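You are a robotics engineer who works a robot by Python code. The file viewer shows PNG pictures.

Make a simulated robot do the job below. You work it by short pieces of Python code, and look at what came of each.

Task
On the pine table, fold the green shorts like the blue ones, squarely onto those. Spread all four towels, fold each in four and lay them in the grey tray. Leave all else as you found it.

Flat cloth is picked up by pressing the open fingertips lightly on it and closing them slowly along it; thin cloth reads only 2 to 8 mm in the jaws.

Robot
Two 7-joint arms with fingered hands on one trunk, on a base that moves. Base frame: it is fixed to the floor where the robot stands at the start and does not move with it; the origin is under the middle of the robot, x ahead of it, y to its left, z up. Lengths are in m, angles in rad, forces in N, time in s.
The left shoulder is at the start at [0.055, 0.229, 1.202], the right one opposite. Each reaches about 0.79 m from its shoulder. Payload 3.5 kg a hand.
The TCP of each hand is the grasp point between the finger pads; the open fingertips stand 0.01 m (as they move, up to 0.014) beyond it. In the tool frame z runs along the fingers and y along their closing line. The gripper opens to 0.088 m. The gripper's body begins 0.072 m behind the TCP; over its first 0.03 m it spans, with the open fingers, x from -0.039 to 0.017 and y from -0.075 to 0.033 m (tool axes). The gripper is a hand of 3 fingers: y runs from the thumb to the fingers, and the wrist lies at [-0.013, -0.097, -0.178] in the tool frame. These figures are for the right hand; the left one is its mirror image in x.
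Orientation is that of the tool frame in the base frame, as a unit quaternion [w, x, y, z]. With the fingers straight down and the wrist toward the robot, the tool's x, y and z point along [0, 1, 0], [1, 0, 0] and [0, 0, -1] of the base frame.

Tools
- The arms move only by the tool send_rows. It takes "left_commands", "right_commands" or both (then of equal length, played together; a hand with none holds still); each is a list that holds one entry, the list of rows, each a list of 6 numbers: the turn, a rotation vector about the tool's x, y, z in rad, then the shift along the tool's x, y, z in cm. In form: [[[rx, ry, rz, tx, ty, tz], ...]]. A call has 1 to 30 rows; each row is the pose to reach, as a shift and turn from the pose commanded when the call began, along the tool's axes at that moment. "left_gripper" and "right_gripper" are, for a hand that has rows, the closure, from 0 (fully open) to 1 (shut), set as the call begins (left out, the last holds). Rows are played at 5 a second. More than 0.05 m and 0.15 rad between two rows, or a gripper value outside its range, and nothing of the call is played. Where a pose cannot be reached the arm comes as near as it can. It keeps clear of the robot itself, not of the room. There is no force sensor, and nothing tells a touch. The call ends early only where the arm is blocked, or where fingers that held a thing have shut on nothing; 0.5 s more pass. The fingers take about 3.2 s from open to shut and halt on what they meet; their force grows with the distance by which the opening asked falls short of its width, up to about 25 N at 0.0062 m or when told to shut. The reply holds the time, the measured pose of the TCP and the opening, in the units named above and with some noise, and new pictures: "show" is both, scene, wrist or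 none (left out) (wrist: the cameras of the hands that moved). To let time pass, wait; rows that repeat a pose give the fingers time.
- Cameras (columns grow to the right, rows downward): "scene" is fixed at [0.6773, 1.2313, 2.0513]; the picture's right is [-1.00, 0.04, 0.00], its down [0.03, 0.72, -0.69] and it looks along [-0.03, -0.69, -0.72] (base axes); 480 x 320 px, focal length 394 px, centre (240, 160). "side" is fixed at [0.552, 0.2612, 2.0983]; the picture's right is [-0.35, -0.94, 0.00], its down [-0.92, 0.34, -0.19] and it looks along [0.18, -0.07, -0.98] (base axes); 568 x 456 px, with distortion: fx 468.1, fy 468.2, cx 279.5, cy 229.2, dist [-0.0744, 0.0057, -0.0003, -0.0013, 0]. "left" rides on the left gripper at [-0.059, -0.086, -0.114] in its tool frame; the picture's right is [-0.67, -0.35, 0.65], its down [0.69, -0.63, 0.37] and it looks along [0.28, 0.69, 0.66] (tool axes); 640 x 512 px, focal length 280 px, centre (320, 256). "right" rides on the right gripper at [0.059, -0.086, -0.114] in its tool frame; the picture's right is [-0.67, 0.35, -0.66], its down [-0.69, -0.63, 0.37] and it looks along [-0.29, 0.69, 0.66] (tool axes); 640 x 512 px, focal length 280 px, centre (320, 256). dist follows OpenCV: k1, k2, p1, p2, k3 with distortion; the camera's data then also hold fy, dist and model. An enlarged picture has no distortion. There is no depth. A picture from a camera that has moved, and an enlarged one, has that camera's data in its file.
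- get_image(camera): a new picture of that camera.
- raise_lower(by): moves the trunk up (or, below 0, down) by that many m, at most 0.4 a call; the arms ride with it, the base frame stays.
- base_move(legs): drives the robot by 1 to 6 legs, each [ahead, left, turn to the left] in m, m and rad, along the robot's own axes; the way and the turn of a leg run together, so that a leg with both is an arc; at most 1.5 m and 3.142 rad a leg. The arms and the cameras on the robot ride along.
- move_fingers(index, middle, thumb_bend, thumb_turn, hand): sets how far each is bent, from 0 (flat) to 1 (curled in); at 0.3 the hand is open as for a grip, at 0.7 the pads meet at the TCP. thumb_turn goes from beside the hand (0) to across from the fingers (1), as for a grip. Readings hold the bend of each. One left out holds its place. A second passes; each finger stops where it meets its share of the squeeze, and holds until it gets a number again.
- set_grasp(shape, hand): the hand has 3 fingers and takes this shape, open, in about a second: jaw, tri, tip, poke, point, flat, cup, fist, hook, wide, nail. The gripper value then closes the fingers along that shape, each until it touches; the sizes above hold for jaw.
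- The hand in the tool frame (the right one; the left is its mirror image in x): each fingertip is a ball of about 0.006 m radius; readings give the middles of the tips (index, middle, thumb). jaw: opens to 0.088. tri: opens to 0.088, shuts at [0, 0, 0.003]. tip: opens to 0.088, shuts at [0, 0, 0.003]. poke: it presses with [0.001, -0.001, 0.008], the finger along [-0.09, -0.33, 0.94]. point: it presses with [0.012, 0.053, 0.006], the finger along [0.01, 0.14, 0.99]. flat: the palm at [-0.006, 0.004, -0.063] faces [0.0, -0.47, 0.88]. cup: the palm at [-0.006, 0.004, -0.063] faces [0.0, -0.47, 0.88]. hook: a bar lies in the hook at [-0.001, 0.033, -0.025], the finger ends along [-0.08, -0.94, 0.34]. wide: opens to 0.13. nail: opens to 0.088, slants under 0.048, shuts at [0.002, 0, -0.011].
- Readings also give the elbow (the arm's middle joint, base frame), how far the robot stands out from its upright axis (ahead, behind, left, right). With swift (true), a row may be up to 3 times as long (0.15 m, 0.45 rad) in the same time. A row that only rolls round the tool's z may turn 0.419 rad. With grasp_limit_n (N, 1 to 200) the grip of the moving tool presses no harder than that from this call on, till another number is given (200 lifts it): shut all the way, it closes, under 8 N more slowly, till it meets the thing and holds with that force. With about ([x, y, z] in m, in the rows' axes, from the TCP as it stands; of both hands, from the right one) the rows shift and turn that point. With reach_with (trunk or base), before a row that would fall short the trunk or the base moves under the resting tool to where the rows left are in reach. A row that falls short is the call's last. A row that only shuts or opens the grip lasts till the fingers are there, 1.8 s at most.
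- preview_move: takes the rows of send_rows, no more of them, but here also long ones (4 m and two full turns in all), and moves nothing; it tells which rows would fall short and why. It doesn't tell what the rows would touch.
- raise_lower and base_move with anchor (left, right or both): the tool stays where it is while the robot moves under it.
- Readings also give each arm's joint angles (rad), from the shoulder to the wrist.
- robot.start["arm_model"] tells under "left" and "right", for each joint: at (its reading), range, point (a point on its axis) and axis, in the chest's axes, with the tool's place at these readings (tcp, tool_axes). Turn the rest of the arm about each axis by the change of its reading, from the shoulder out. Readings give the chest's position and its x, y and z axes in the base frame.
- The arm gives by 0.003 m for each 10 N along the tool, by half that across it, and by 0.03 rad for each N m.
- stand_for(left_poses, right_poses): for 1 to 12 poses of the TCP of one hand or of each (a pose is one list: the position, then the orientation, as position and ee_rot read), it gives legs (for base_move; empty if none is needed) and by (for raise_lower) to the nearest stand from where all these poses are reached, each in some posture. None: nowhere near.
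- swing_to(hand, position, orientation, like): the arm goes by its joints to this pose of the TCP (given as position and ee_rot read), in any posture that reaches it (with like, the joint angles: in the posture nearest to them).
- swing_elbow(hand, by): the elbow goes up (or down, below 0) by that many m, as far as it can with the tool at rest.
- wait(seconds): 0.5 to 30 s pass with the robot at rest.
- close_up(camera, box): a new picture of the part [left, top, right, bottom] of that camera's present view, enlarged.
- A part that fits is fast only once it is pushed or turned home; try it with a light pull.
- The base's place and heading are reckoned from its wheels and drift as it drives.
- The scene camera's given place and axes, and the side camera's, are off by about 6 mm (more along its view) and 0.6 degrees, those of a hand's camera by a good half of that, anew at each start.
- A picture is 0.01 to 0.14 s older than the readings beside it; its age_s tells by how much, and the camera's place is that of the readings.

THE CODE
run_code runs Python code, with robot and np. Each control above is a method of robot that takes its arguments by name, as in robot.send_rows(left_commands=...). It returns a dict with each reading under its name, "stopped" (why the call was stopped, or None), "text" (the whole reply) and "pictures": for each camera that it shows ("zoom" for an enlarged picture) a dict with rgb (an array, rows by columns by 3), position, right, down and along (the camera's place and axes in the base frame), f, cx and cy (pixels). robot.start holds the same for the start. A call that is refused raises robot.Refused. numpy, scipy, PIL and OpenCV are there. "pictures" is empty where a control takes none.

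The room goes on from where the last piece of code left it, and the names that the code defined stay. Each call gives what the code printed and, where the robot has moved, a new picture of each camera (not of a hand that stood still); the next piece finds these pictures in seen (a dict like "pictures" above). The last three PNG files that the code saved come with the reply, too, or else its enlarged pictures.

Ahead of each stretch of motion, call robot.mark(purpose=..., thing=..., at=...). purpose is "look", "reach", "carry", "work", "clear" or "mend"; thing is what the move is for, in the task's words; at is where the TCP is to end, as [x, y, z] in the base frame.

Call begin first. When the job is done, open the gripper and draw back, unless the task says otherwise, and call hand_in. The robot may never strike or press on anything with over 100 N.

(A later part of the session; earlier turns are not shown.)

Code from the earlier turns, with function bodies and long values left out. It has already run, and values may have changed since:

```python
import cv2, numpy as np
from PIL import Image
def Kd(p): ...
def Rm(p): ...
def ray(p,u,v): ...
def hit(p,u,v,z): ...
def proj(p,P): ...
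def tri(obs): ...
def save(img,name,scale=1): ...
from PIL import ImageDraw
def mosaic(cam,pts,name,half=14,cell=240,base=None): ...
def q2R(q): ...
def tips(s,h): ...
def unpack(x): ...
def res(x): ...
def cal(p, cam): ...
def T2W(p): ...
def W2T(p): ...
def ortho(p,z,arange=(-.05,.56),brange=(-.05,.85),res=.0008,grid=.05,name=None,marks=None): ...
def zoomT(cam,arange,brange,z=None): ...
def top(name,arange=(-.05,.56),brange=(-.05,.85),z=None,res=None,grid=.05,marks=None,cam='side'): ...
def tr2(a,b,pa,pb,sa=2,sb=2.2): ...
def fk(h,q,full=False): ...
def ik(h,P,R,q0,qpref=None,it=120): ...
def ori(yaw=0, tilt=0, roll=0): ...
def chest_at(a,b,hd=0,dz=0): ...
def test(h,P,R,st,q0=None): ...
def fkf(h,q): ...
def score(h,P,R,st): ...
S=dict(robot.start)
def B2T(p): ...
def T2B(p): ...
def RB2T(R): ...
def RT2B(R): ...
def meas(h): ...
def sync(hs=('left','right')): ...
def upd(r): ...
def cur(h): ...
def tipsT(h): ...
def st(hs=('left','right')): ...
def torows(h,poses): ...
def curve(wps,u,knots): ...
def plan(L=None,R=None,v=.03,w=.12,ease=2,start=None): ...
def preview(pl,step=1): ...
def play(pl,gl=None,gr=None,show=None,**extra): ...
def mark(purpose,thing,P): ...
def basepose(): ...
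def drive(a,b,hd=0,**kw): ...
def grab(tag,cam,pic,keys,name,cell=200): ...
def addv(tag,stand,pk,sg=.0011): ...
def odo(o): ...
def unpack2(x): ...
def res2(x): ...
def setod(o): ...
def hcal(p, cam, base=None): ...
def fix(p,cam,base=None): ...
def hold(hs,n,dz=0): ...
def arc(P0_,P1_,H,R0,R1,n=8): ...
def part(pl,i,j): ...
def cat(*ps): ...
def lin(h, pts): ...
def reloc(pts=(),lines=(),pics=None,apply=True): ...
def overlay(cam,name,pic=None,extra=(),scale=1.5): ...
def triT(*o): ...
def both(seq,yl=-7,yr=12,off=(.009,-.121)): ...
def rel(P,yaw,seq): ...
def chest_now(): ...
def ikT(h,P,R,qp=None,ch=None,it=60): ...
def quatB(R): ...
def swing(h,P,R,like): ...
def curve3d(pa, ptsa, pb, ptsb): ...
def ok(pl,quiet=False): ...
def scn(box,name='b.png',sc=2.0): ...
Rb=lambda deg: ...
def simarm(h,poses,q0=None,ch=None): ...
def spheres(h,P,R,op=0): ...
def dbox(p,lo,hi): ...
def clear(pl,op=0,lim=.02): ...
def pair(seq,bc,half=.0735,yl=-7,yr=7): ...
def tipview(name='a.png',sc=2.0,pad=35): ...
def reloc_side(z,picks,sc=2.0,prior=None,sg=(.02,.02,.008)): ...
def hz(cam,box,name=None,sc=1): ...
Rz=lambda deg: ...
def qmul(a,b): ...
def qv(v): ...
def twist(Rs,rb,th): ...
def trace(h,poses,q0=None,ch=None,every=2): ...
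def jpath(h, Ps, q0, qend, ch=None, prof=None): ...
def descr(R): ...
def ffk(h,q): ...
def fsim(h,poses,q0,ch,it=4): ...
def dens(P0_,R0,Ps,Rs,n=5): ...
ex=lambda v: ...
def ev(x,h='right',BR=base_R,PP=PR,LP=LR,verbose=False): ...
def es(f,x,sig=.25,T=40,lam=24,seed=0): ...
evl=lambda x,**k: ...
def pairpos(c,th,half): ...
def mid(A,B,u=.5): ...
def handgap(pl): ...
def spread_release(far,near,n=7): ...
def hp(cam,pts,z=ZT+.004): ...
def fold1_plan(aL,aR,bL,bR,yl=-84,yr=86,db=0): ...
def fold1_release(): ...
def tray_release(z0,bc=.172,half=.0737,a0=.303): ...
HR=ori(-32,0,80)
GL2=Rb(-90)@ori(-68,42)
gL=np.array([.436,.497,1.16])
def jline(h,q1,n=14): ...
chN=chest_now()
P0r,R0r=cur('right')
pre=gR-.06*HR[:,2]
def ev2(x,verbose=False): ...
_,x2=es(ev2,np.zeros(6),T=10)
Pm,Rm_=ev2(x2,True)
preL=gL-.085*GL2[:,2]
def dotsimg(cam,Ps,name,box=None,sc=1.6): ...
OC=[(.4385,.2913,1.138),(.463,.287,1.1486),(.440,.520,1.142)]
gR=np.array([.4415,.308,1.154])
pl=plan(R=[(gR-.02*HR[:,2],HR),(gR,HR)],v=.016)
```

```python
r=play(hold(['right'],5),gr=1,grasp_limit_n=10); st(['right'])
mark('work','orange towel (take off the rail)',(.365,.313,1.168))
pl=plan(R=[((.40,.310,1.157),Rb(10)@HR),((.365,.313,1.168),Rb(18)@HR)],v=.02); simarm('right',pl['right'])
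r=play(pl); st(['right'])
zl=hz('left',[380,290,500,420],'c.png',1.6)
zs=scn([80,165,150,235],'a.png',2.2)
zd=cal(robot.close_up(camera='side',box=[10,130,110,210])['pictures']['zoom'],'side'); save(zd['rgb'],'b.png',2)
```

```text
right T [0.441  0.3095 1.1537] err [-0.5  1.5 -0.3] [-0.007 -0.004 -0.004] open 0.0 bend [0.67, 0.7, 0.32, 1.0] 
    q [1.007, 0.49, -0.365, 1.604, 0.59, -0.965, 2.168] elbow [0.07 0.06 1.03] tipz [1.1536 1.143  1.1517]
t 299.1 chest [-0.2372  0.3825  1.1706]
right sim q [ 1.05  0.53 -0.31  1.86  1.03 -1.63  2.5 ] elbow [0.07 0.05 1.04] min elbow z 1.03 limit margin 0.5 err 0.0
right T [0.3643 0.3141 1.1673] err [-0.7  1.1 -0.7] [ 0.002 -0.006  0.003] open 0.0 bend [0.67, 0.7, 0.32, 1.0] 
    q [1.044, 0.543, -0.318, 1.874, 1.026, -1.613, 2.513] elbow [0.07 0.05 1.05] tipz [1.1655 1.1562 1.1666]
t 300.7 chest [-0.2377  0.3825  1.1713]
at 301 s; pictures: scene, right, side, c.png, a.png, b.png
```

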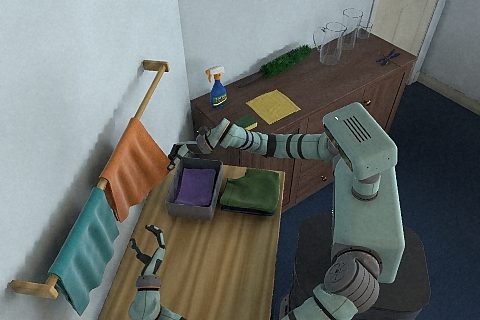

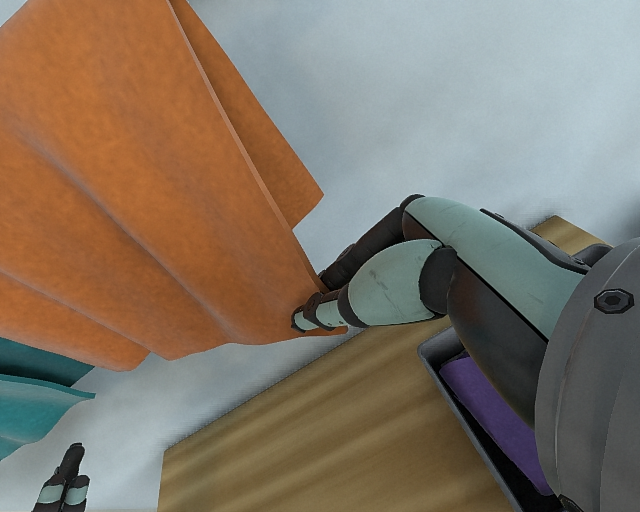

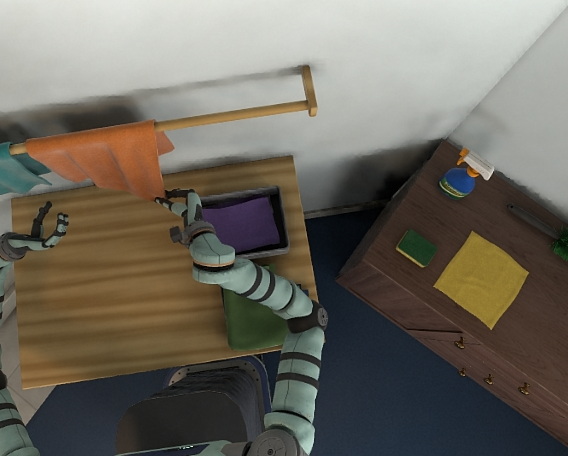

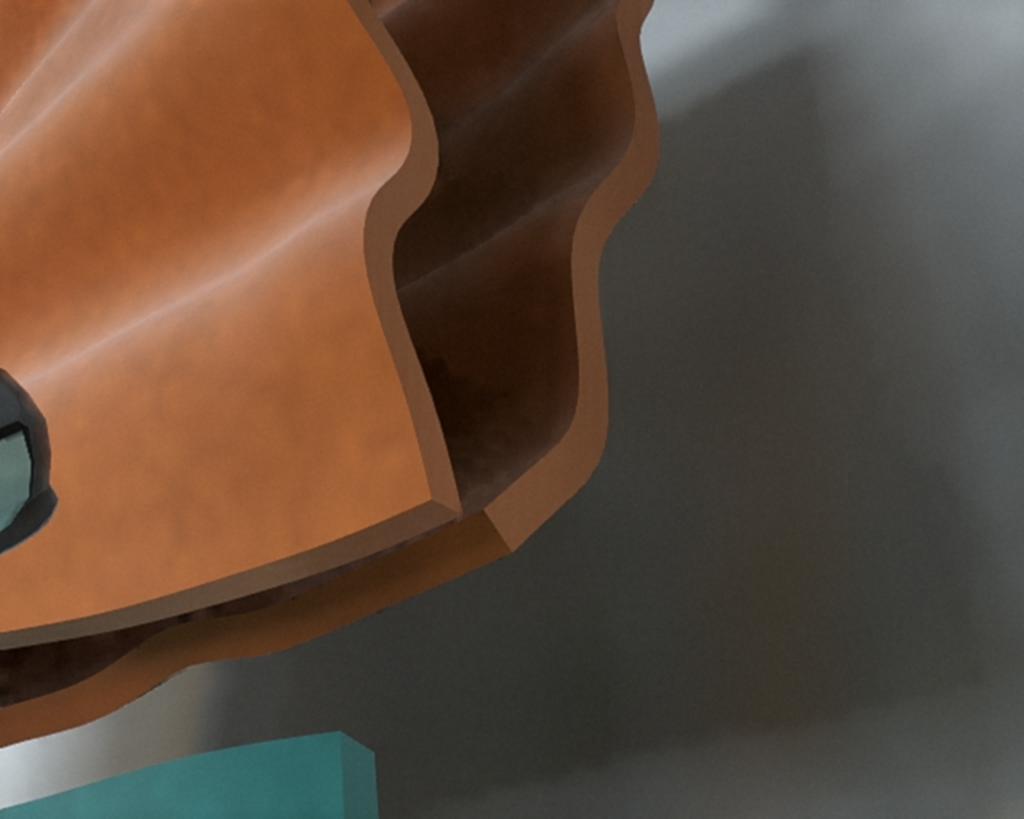

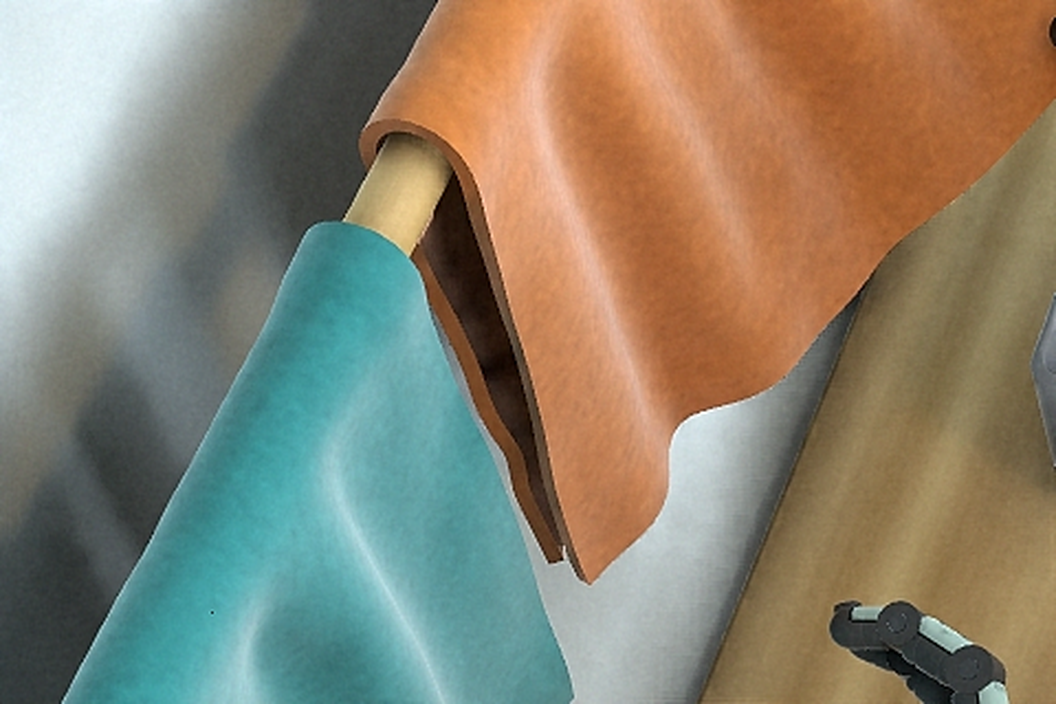

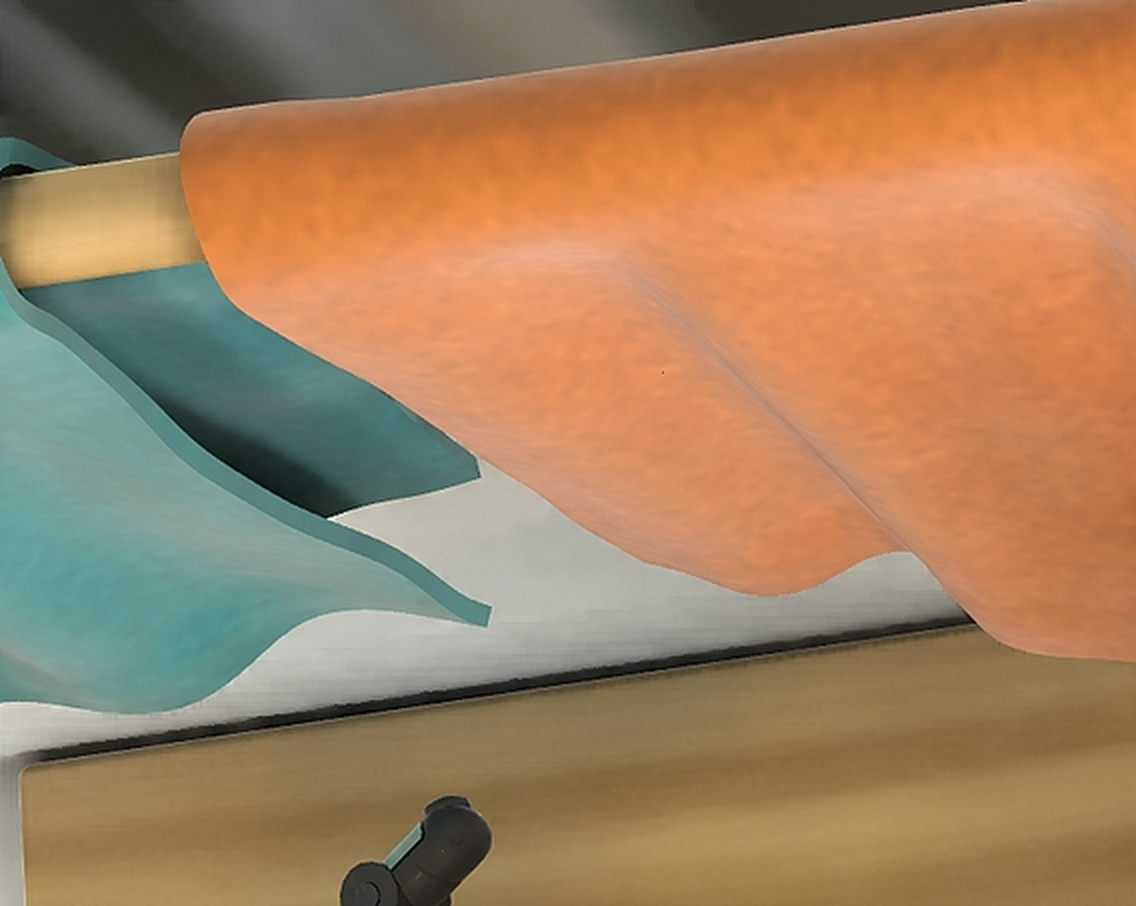

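```python
print('FL',triT((zl,447/1.6,508/1.6),(zs,588/2.2,582/2.2)),triT((zl,447/1.6,508/1.6),(zd,645/2,562/2)),triT((zs,588/2.2,582/2.2),(zd,645/2,562/2)))
print('BL',triT((zl,498/1.6,532/1.6),(zs,555/2.2,562/2.2)))
fh=[(447,508),(428,440),(400,340),(378,260),(385,215),(420,170),(425,120)]; bh=[(498,532),(545,490),(585,450),(593,380),(585,260),(600,215),(640,160),(640,90)]
for zz in (1.138,1.142):
    print(zz,'front',[tuple(np.round(W2T(hit(zl,u/1.6,v/1.6,zz))[:2],3)) for u,v in fh]); print('  back',[tuple(np.round(W2T(hit(zl,u/1.6,v/1.6,zz))[:2],3)) for u,v in bh])
print('side',[tuple(np.round(W2T(hit(zd,u/2,v/2,1.14))[:2],3)) for u,v in [(645,562),(700,576),(770,597),(830,580),(895,552),(960,610),(1030,652)]])
print(W2T(zl['position']))
print(tipsT('left')-cur('left')[0]); print(descr(GL2),GL2[:,0])
```

```text
FL (array([0.4438, 0.5183, 1.1404]), [0.0019, 0.0019]) (array([0.4434, 0.5212, 1.1384]), [0.0005, 0.0005]) (array([0.4412, 0.5188, 1.1431]), [0.0001, 0.0001])
BL (array([0.4534, 0.5138, 1.1424]), [0.0007, 0.0007])
1.138 front [(np.float64(0.443), np.float64(0.522)), (np.float64(0.44), np.float64(0.517)), (np.float64(0.434), np.float64(0.509)), (np.float64(0.43), np.float64(0.501)), (np.float64(0.429), np.float64(0.494)), (np.float64(0.433), np.float64(0.483)), (np.float64(0.432), np.float64(0.475))]
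  back [(np.float64(0.45), np.float64(0.52)), (np.float64(0.455), np.float64(0.51)), (np.float64(0.46), np.float64(0.5)), (np.float64(0.46), np.float64(0.489)), (np.float64(0.458), np.float64(0.472)), (np.float64(0.46), np.float64(0.462)), (np.float64(0.466), np.float64(0.444)), (np.float64(0.466), np.float64(0.429))]
1.142 front [(np.float64(0.447), np.float64(0.518)), (np.float64(0.443), np.float64(0.512)), (np.float64(0.438), np.float64(0.503)), (np.float64(0.433), np.float64(0.496)), (np.float64(0.432), np.float64(0.488)), (np.float64(0.436), np.float64(0.477)), (np.float64(0.435), np.float64(0.468))]
  back [(np.float64(0.454), np.float64(0.515)), (np.float64(0.459), np.float64(0.504)), (np.float64(0.464), np.float64(0.494)), (np.float64(0.465), np.float64(0.483)), (np.float64(0.462), np.float64(0.465)), (np.float64(0.464), np.float64(0.455)), (np.float64(0.471), np.float64(0.436)), (np.float64(0.47), np.float64(0.421))]
side [(np.float64(0.443), np.float64(0.52)), (np.float64(0.438), np.float64(0.51)), (np.float64(0.431), np.float64(0.496)), (np.float64(0.433), np.float64(0.484)), (np.float64(0.437), np.float64(0.471)), (np.float64(0.423), np.float64(0.459)), (np.float64(0.412), np.float64(0.446))]
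[0.3441 0.6495 1.0332]
[[-0.0143 -0.0221  0.0032]
 [-0.0138 -0.0176  0.0164]
 [ 0.0207  0.0158 -0.0063]]
('z', array([ 0.74, -0.62,  0.25]), 'y', array([-0.67, -0.69,  0.28])) [0.     0.3746 0.9272]
at 301 s; pictures: none, as the robot has not moved
```

```python
G3=Rb(-90)@ori(-52,44); Pm_,Rm0=meas('left'); th_t=RB2T(Rm0).T@(tipsT('left')[2]-B2T(Pm_)); print(th_t)
tcp=lambda tip,R=G3: np.array(tip)-R@th_t
pl=plan(L=[(tcp((.425,.522,1.117),mid(GL2,G3,.8)),mid(GL2,G3,.8)),(tcp((.446,.502,1.126)),G3),(tcp((.448,.500,1.140)),G3),(tcp((.450,.503,1.151)),G3)],v=.012,w=.1)
print(len(pl['left']),np.round([p+R@th_t for p,R in pl['left']],3)); simarm('left',pl['left']); clear(pl,op=.017)
assert ok(pl)
mark('reach','orange towel',tcp((.450,.503,1.151)))
r=play(pl); st(['left'])
zl=hz('left',[230,200,450,440],'c.png',1.6)
zs=scn([80,175,150,245],'a.png',2.2)
zd=cal(robot.close_up(camera='side',box=[10,130,110,210])['pictures']['zoom'],'side'); save(zd['rgb'],'b.png',2)
```

```text
[ 0.0004 -0.026   0.0034]
11 [[0.395 0.562 1.13 ]
 [0.399 0.555 1.126]
 [0.407 0.545 1.121]
 [0.414 0.535 1.119]
 [0.422 0.526 1.117]
 [0.43  0.516 1.118]
 [0.441 0.507 1.121]
 [0.446 0.502 1.127]
 [0.448 0.5   1.139]
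 [0.449 0.501 1.147]
 [0.45  0.503 1.151]]
left sim q [ 1.09  0.46 -0.33  0.78 -0.65  1.43 -0.45] elbow [0.08 0.69 1.05] min elbow z 1.02 limit margin 0.72 err 0.0
left {'orange': (-0.008, 9, 1), 'teal': (0.005, 10, 2)}
left T [0.4301 0.4895 1.1609] err [ 0.6 -0.3  0.2] [-0.001 -0.003 -0.   ] open 0.0389 bend [0.52, 0.52, 0.53, 1.0] 
    q [1.086, 0.461, -0.332, 0.806, -0.646, 1.412, -0.447] elbow [0.08 0.69 1.05] tipz [1.1699 1.1813 1.1512]
t 304.2 chest [-0.2373  0.382   1.1713]
at 304 s; pictures: scene, left, side, c.png, a.png, b.png
```

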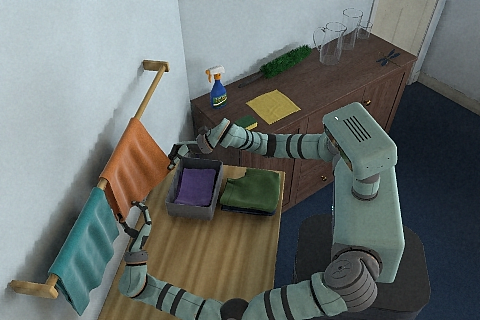

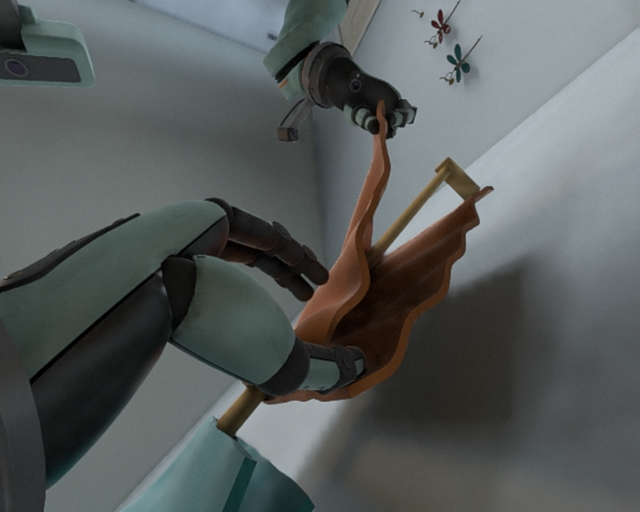

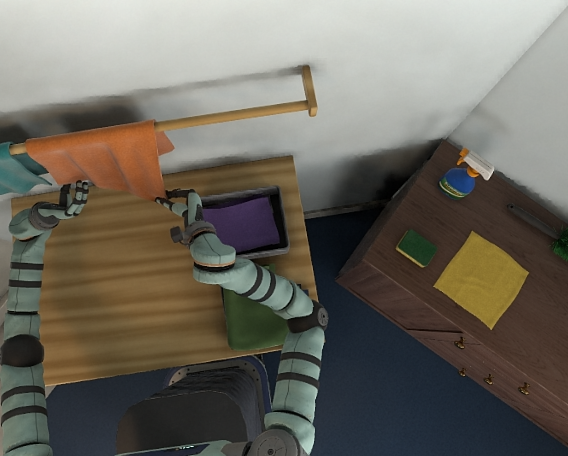

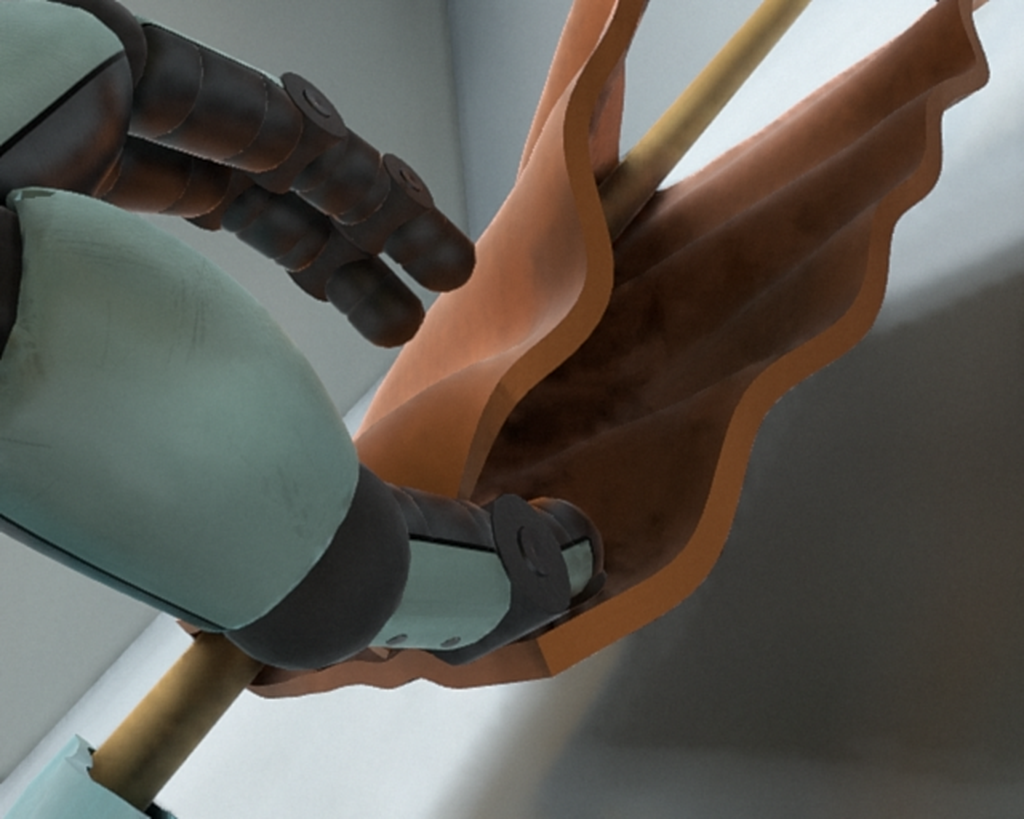

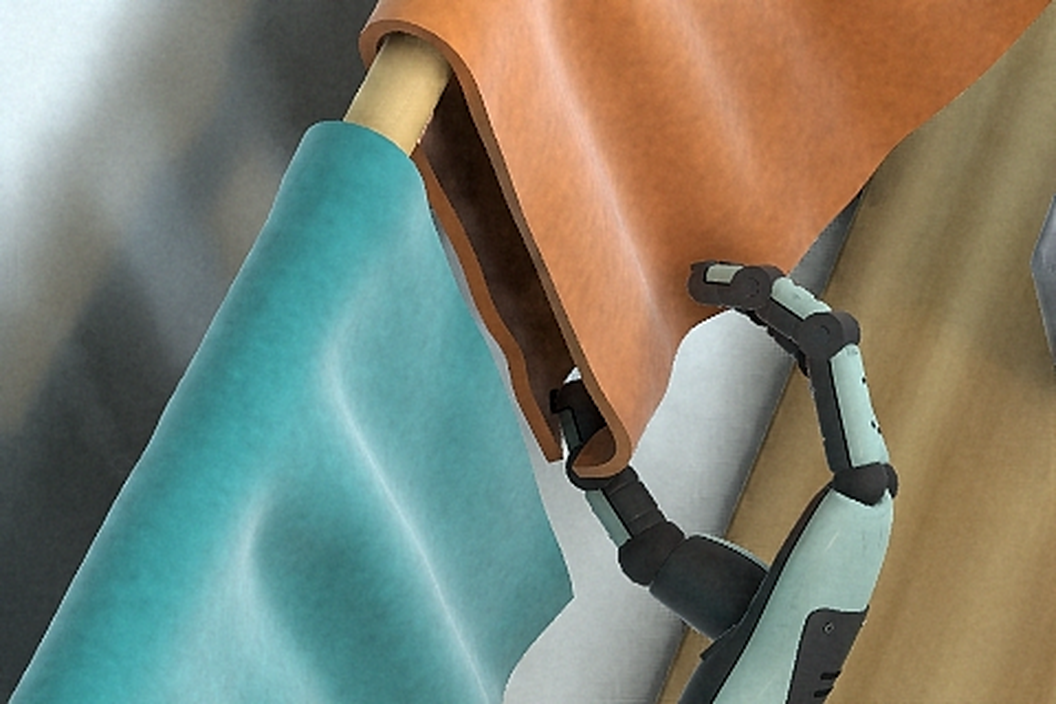

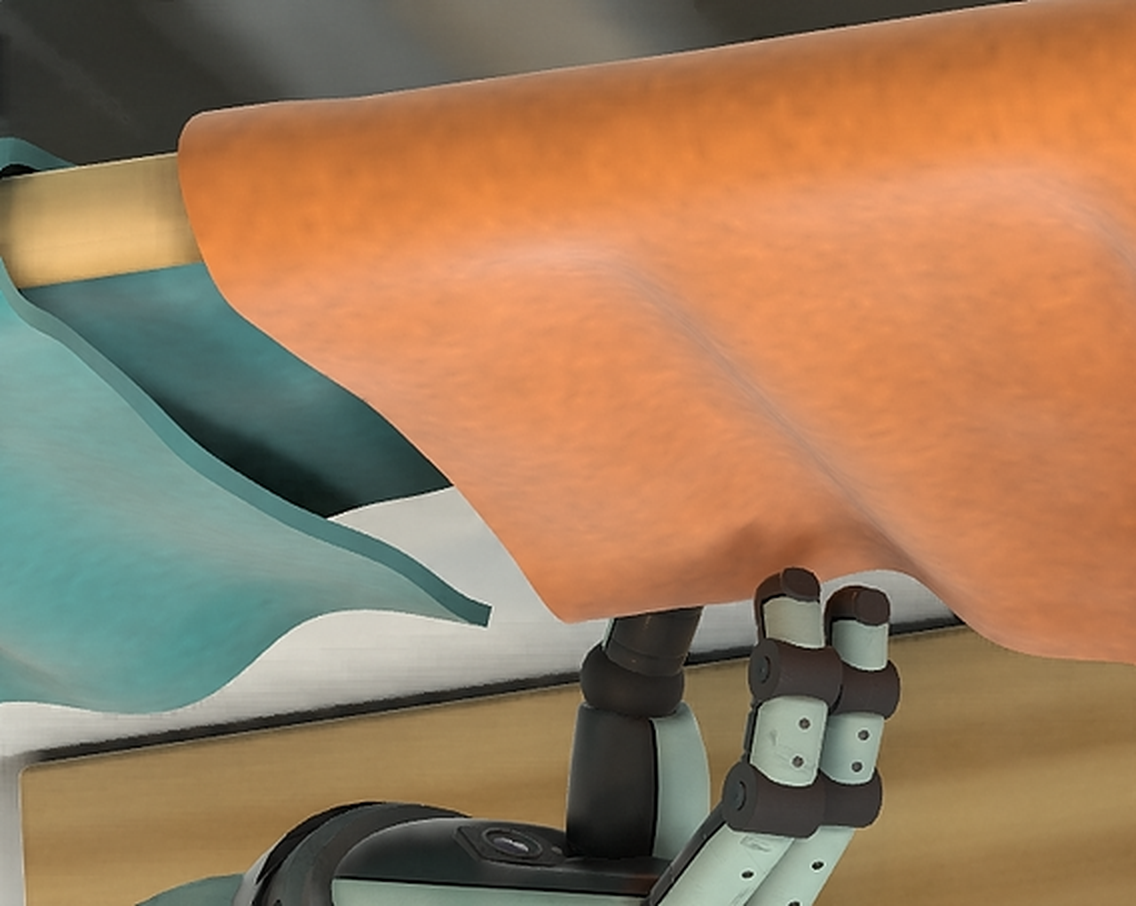

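```python
mark('mend','orange towel',tcp((.444,.505,1.144)))
pl={'left':[(tcp(t),G3) for t in [(.45,.5035,1.147),(.449,.504,1.143),(.446,.505,1.142),(.443,.505,1.143)]]}
r=play(pl); st(['left'])
zl=hz('left',[230,200,450,440],'c.png',1.6)
zs=scn([80,175,150,245],'a.png',2.2)
zd=cal(robot.close_up(camera='side',box=[10,130,110,210])['pictures']['zoom'],'side'); save(zd['rgb'],'b.png',2)
```

```text
left T [0.4227 0.4919 1.1526] err [ 0.2  0.1 -0.1] [-0.001 -0.004  0.001] open 0.0389 bend [0.52, 0.52, 0.53, 1.0] 
    q [1.045, 0.468, -0.328, 0.859, -0.641, 1.396, -0.445] elbow [0.07 0.69 1.04] tipz [1.1616 1.173  1.1429]
t 305.5 chest [-0.2375  0.3822  1.1713]
at 306 s; pictures: scene, left, side, c.png, a.png, b.png
```

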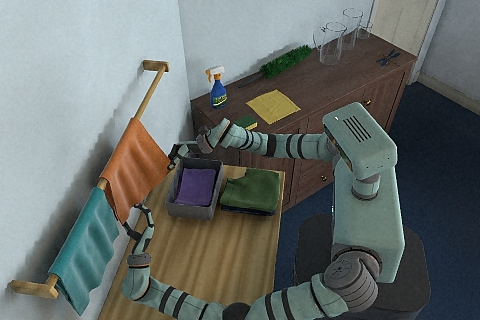

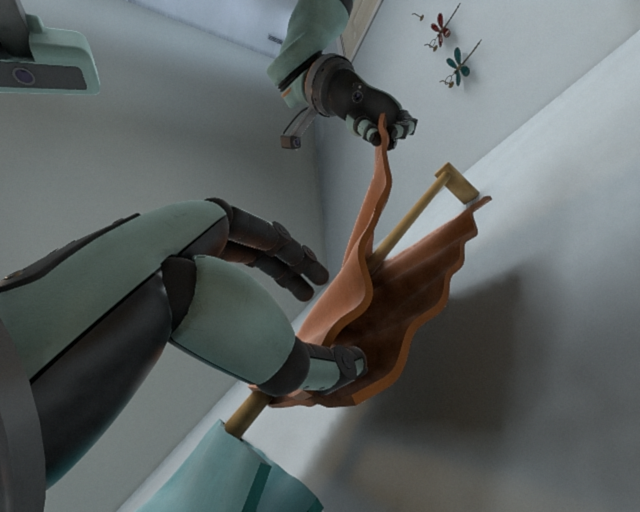

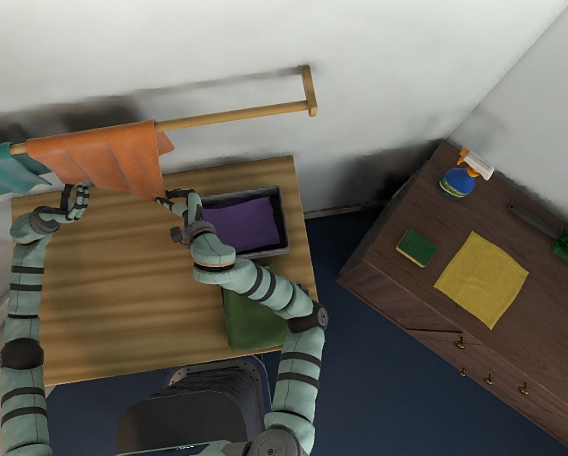

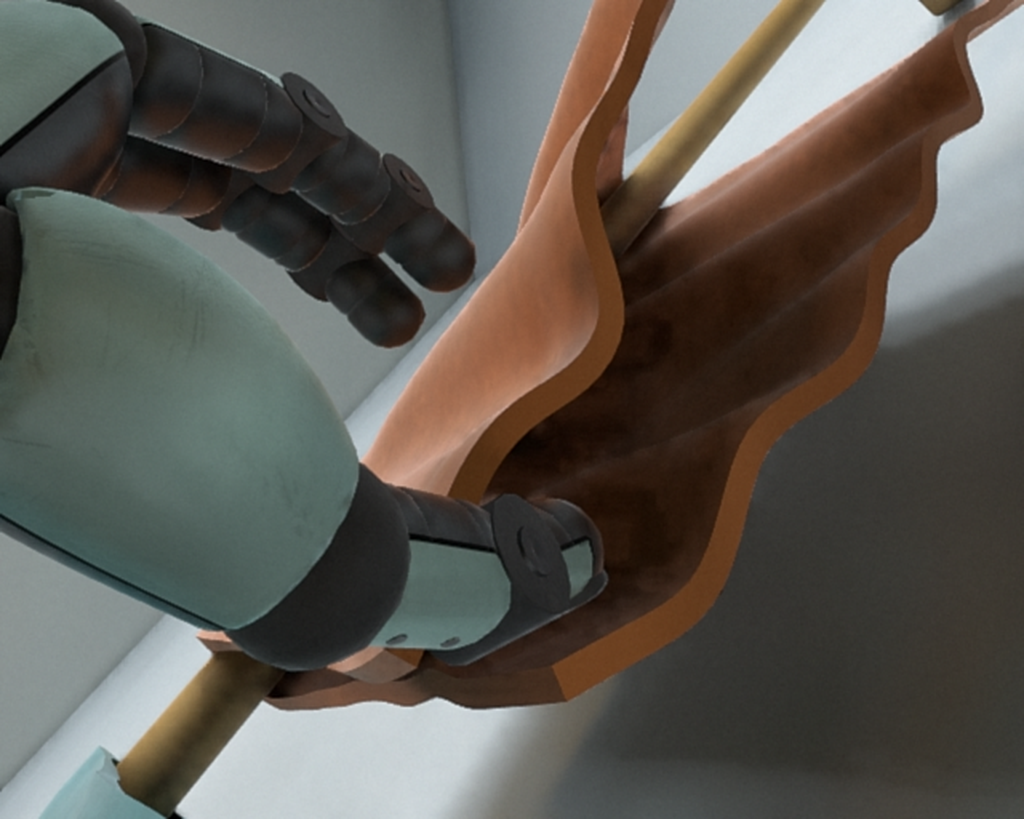

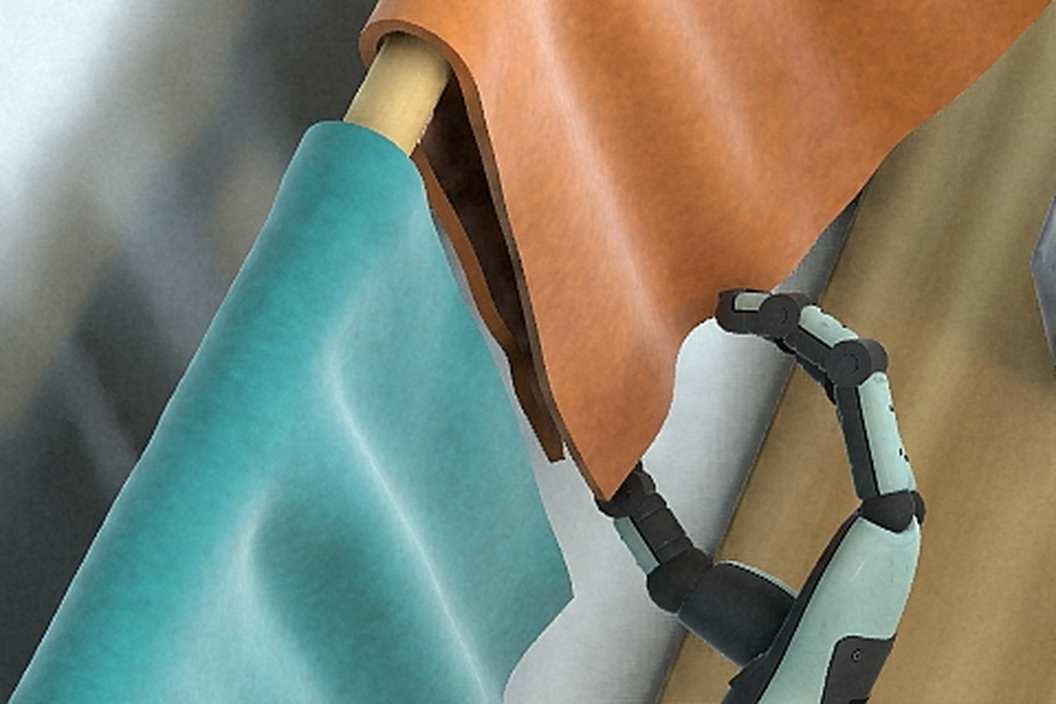

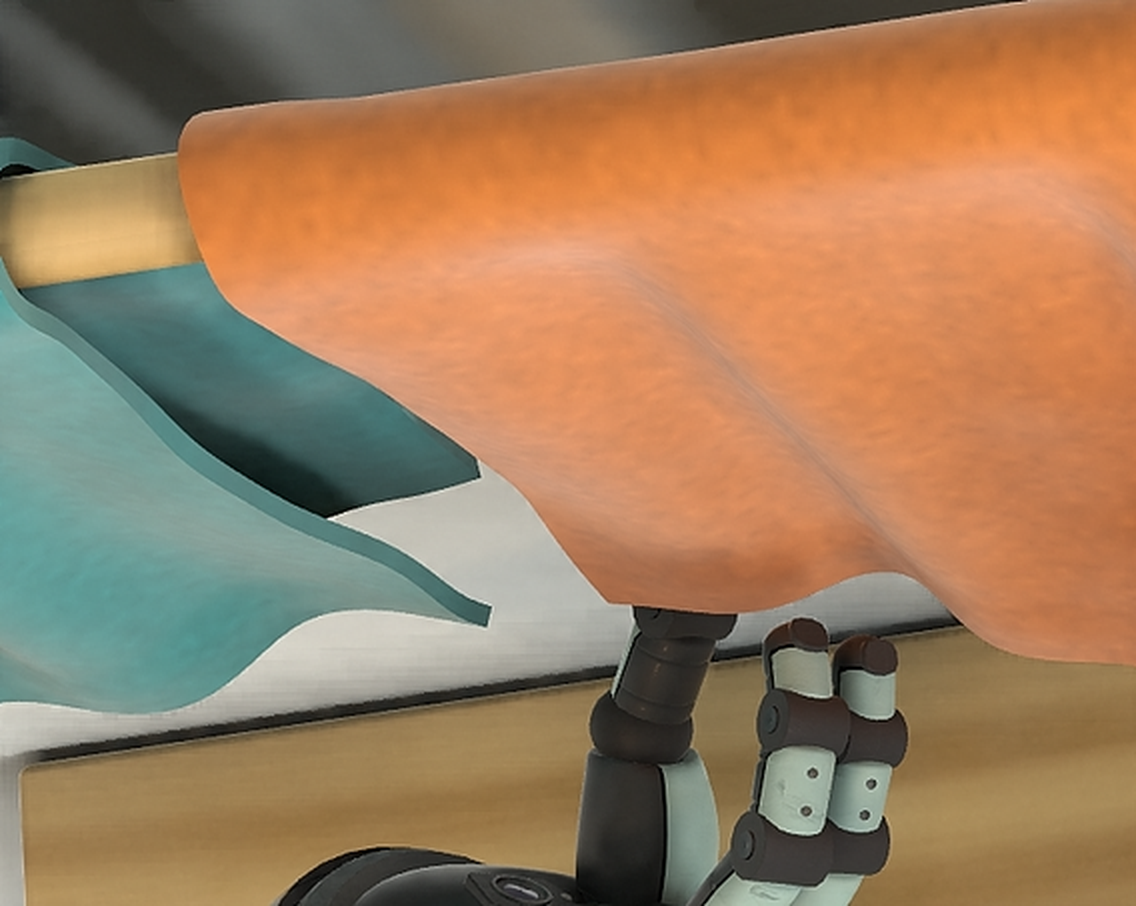

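```python
mark('reach','orange towel',cur('left')[0]+[.003,.003,.003])
pl={'left':lin('left',[(np.array([.003,.003,.003])*k,None) for k in (0,.2,.4,.6,.8,1,1)])}
r=play(pl,gl=1,grasp_limit_n=10); st()
zl=hz('left',[230,200,450,440],'c.png',1.6)
zs=scn([80,175,150,245],'a.png',2.2)
zd=cal(robot.close_up(camera='side',box=[30,120,200,230])['pictures']['zoom'],'side'); save(zd['rgb'],'b.png',2)
print(np.linalg.norm(cur('left')[0]-cur('right')[0]))
```

```text
left T [0.4255 0.4944 1.1556] err [-0.  -0.4 -0.1] [ 0.001 -0.002 -0.001] open 0.0 bend [0.68, 0.71, 0.7, 1.0] 
    q [1.059, 0.471, -0.33, 0.838, -0.642, 1.408, -0.445] elbow [0.08 0.69 1.04] tipz [1.1534 1.1662 1.1529]
right T [0.3642 0.3131 1.1675] err [-0.8  0.1 -0.5] [ 0.    -0.006  0.005] open 0.0 bend [0.67, 0.7, 0.32, 1.0] 
    q [1.044, 0.545, -0.316, 1.876, 1.03, -1.614, 2.513] elbow [0.07 0.05 1.05] tipz [1.1657 1.1564 1.1668]
t 309.2 chest [-0.2373  0.382   1.1713]
0.19206453573093918
at 309 s; pictures: scene, left, side, c.png, a.png, b.png
```

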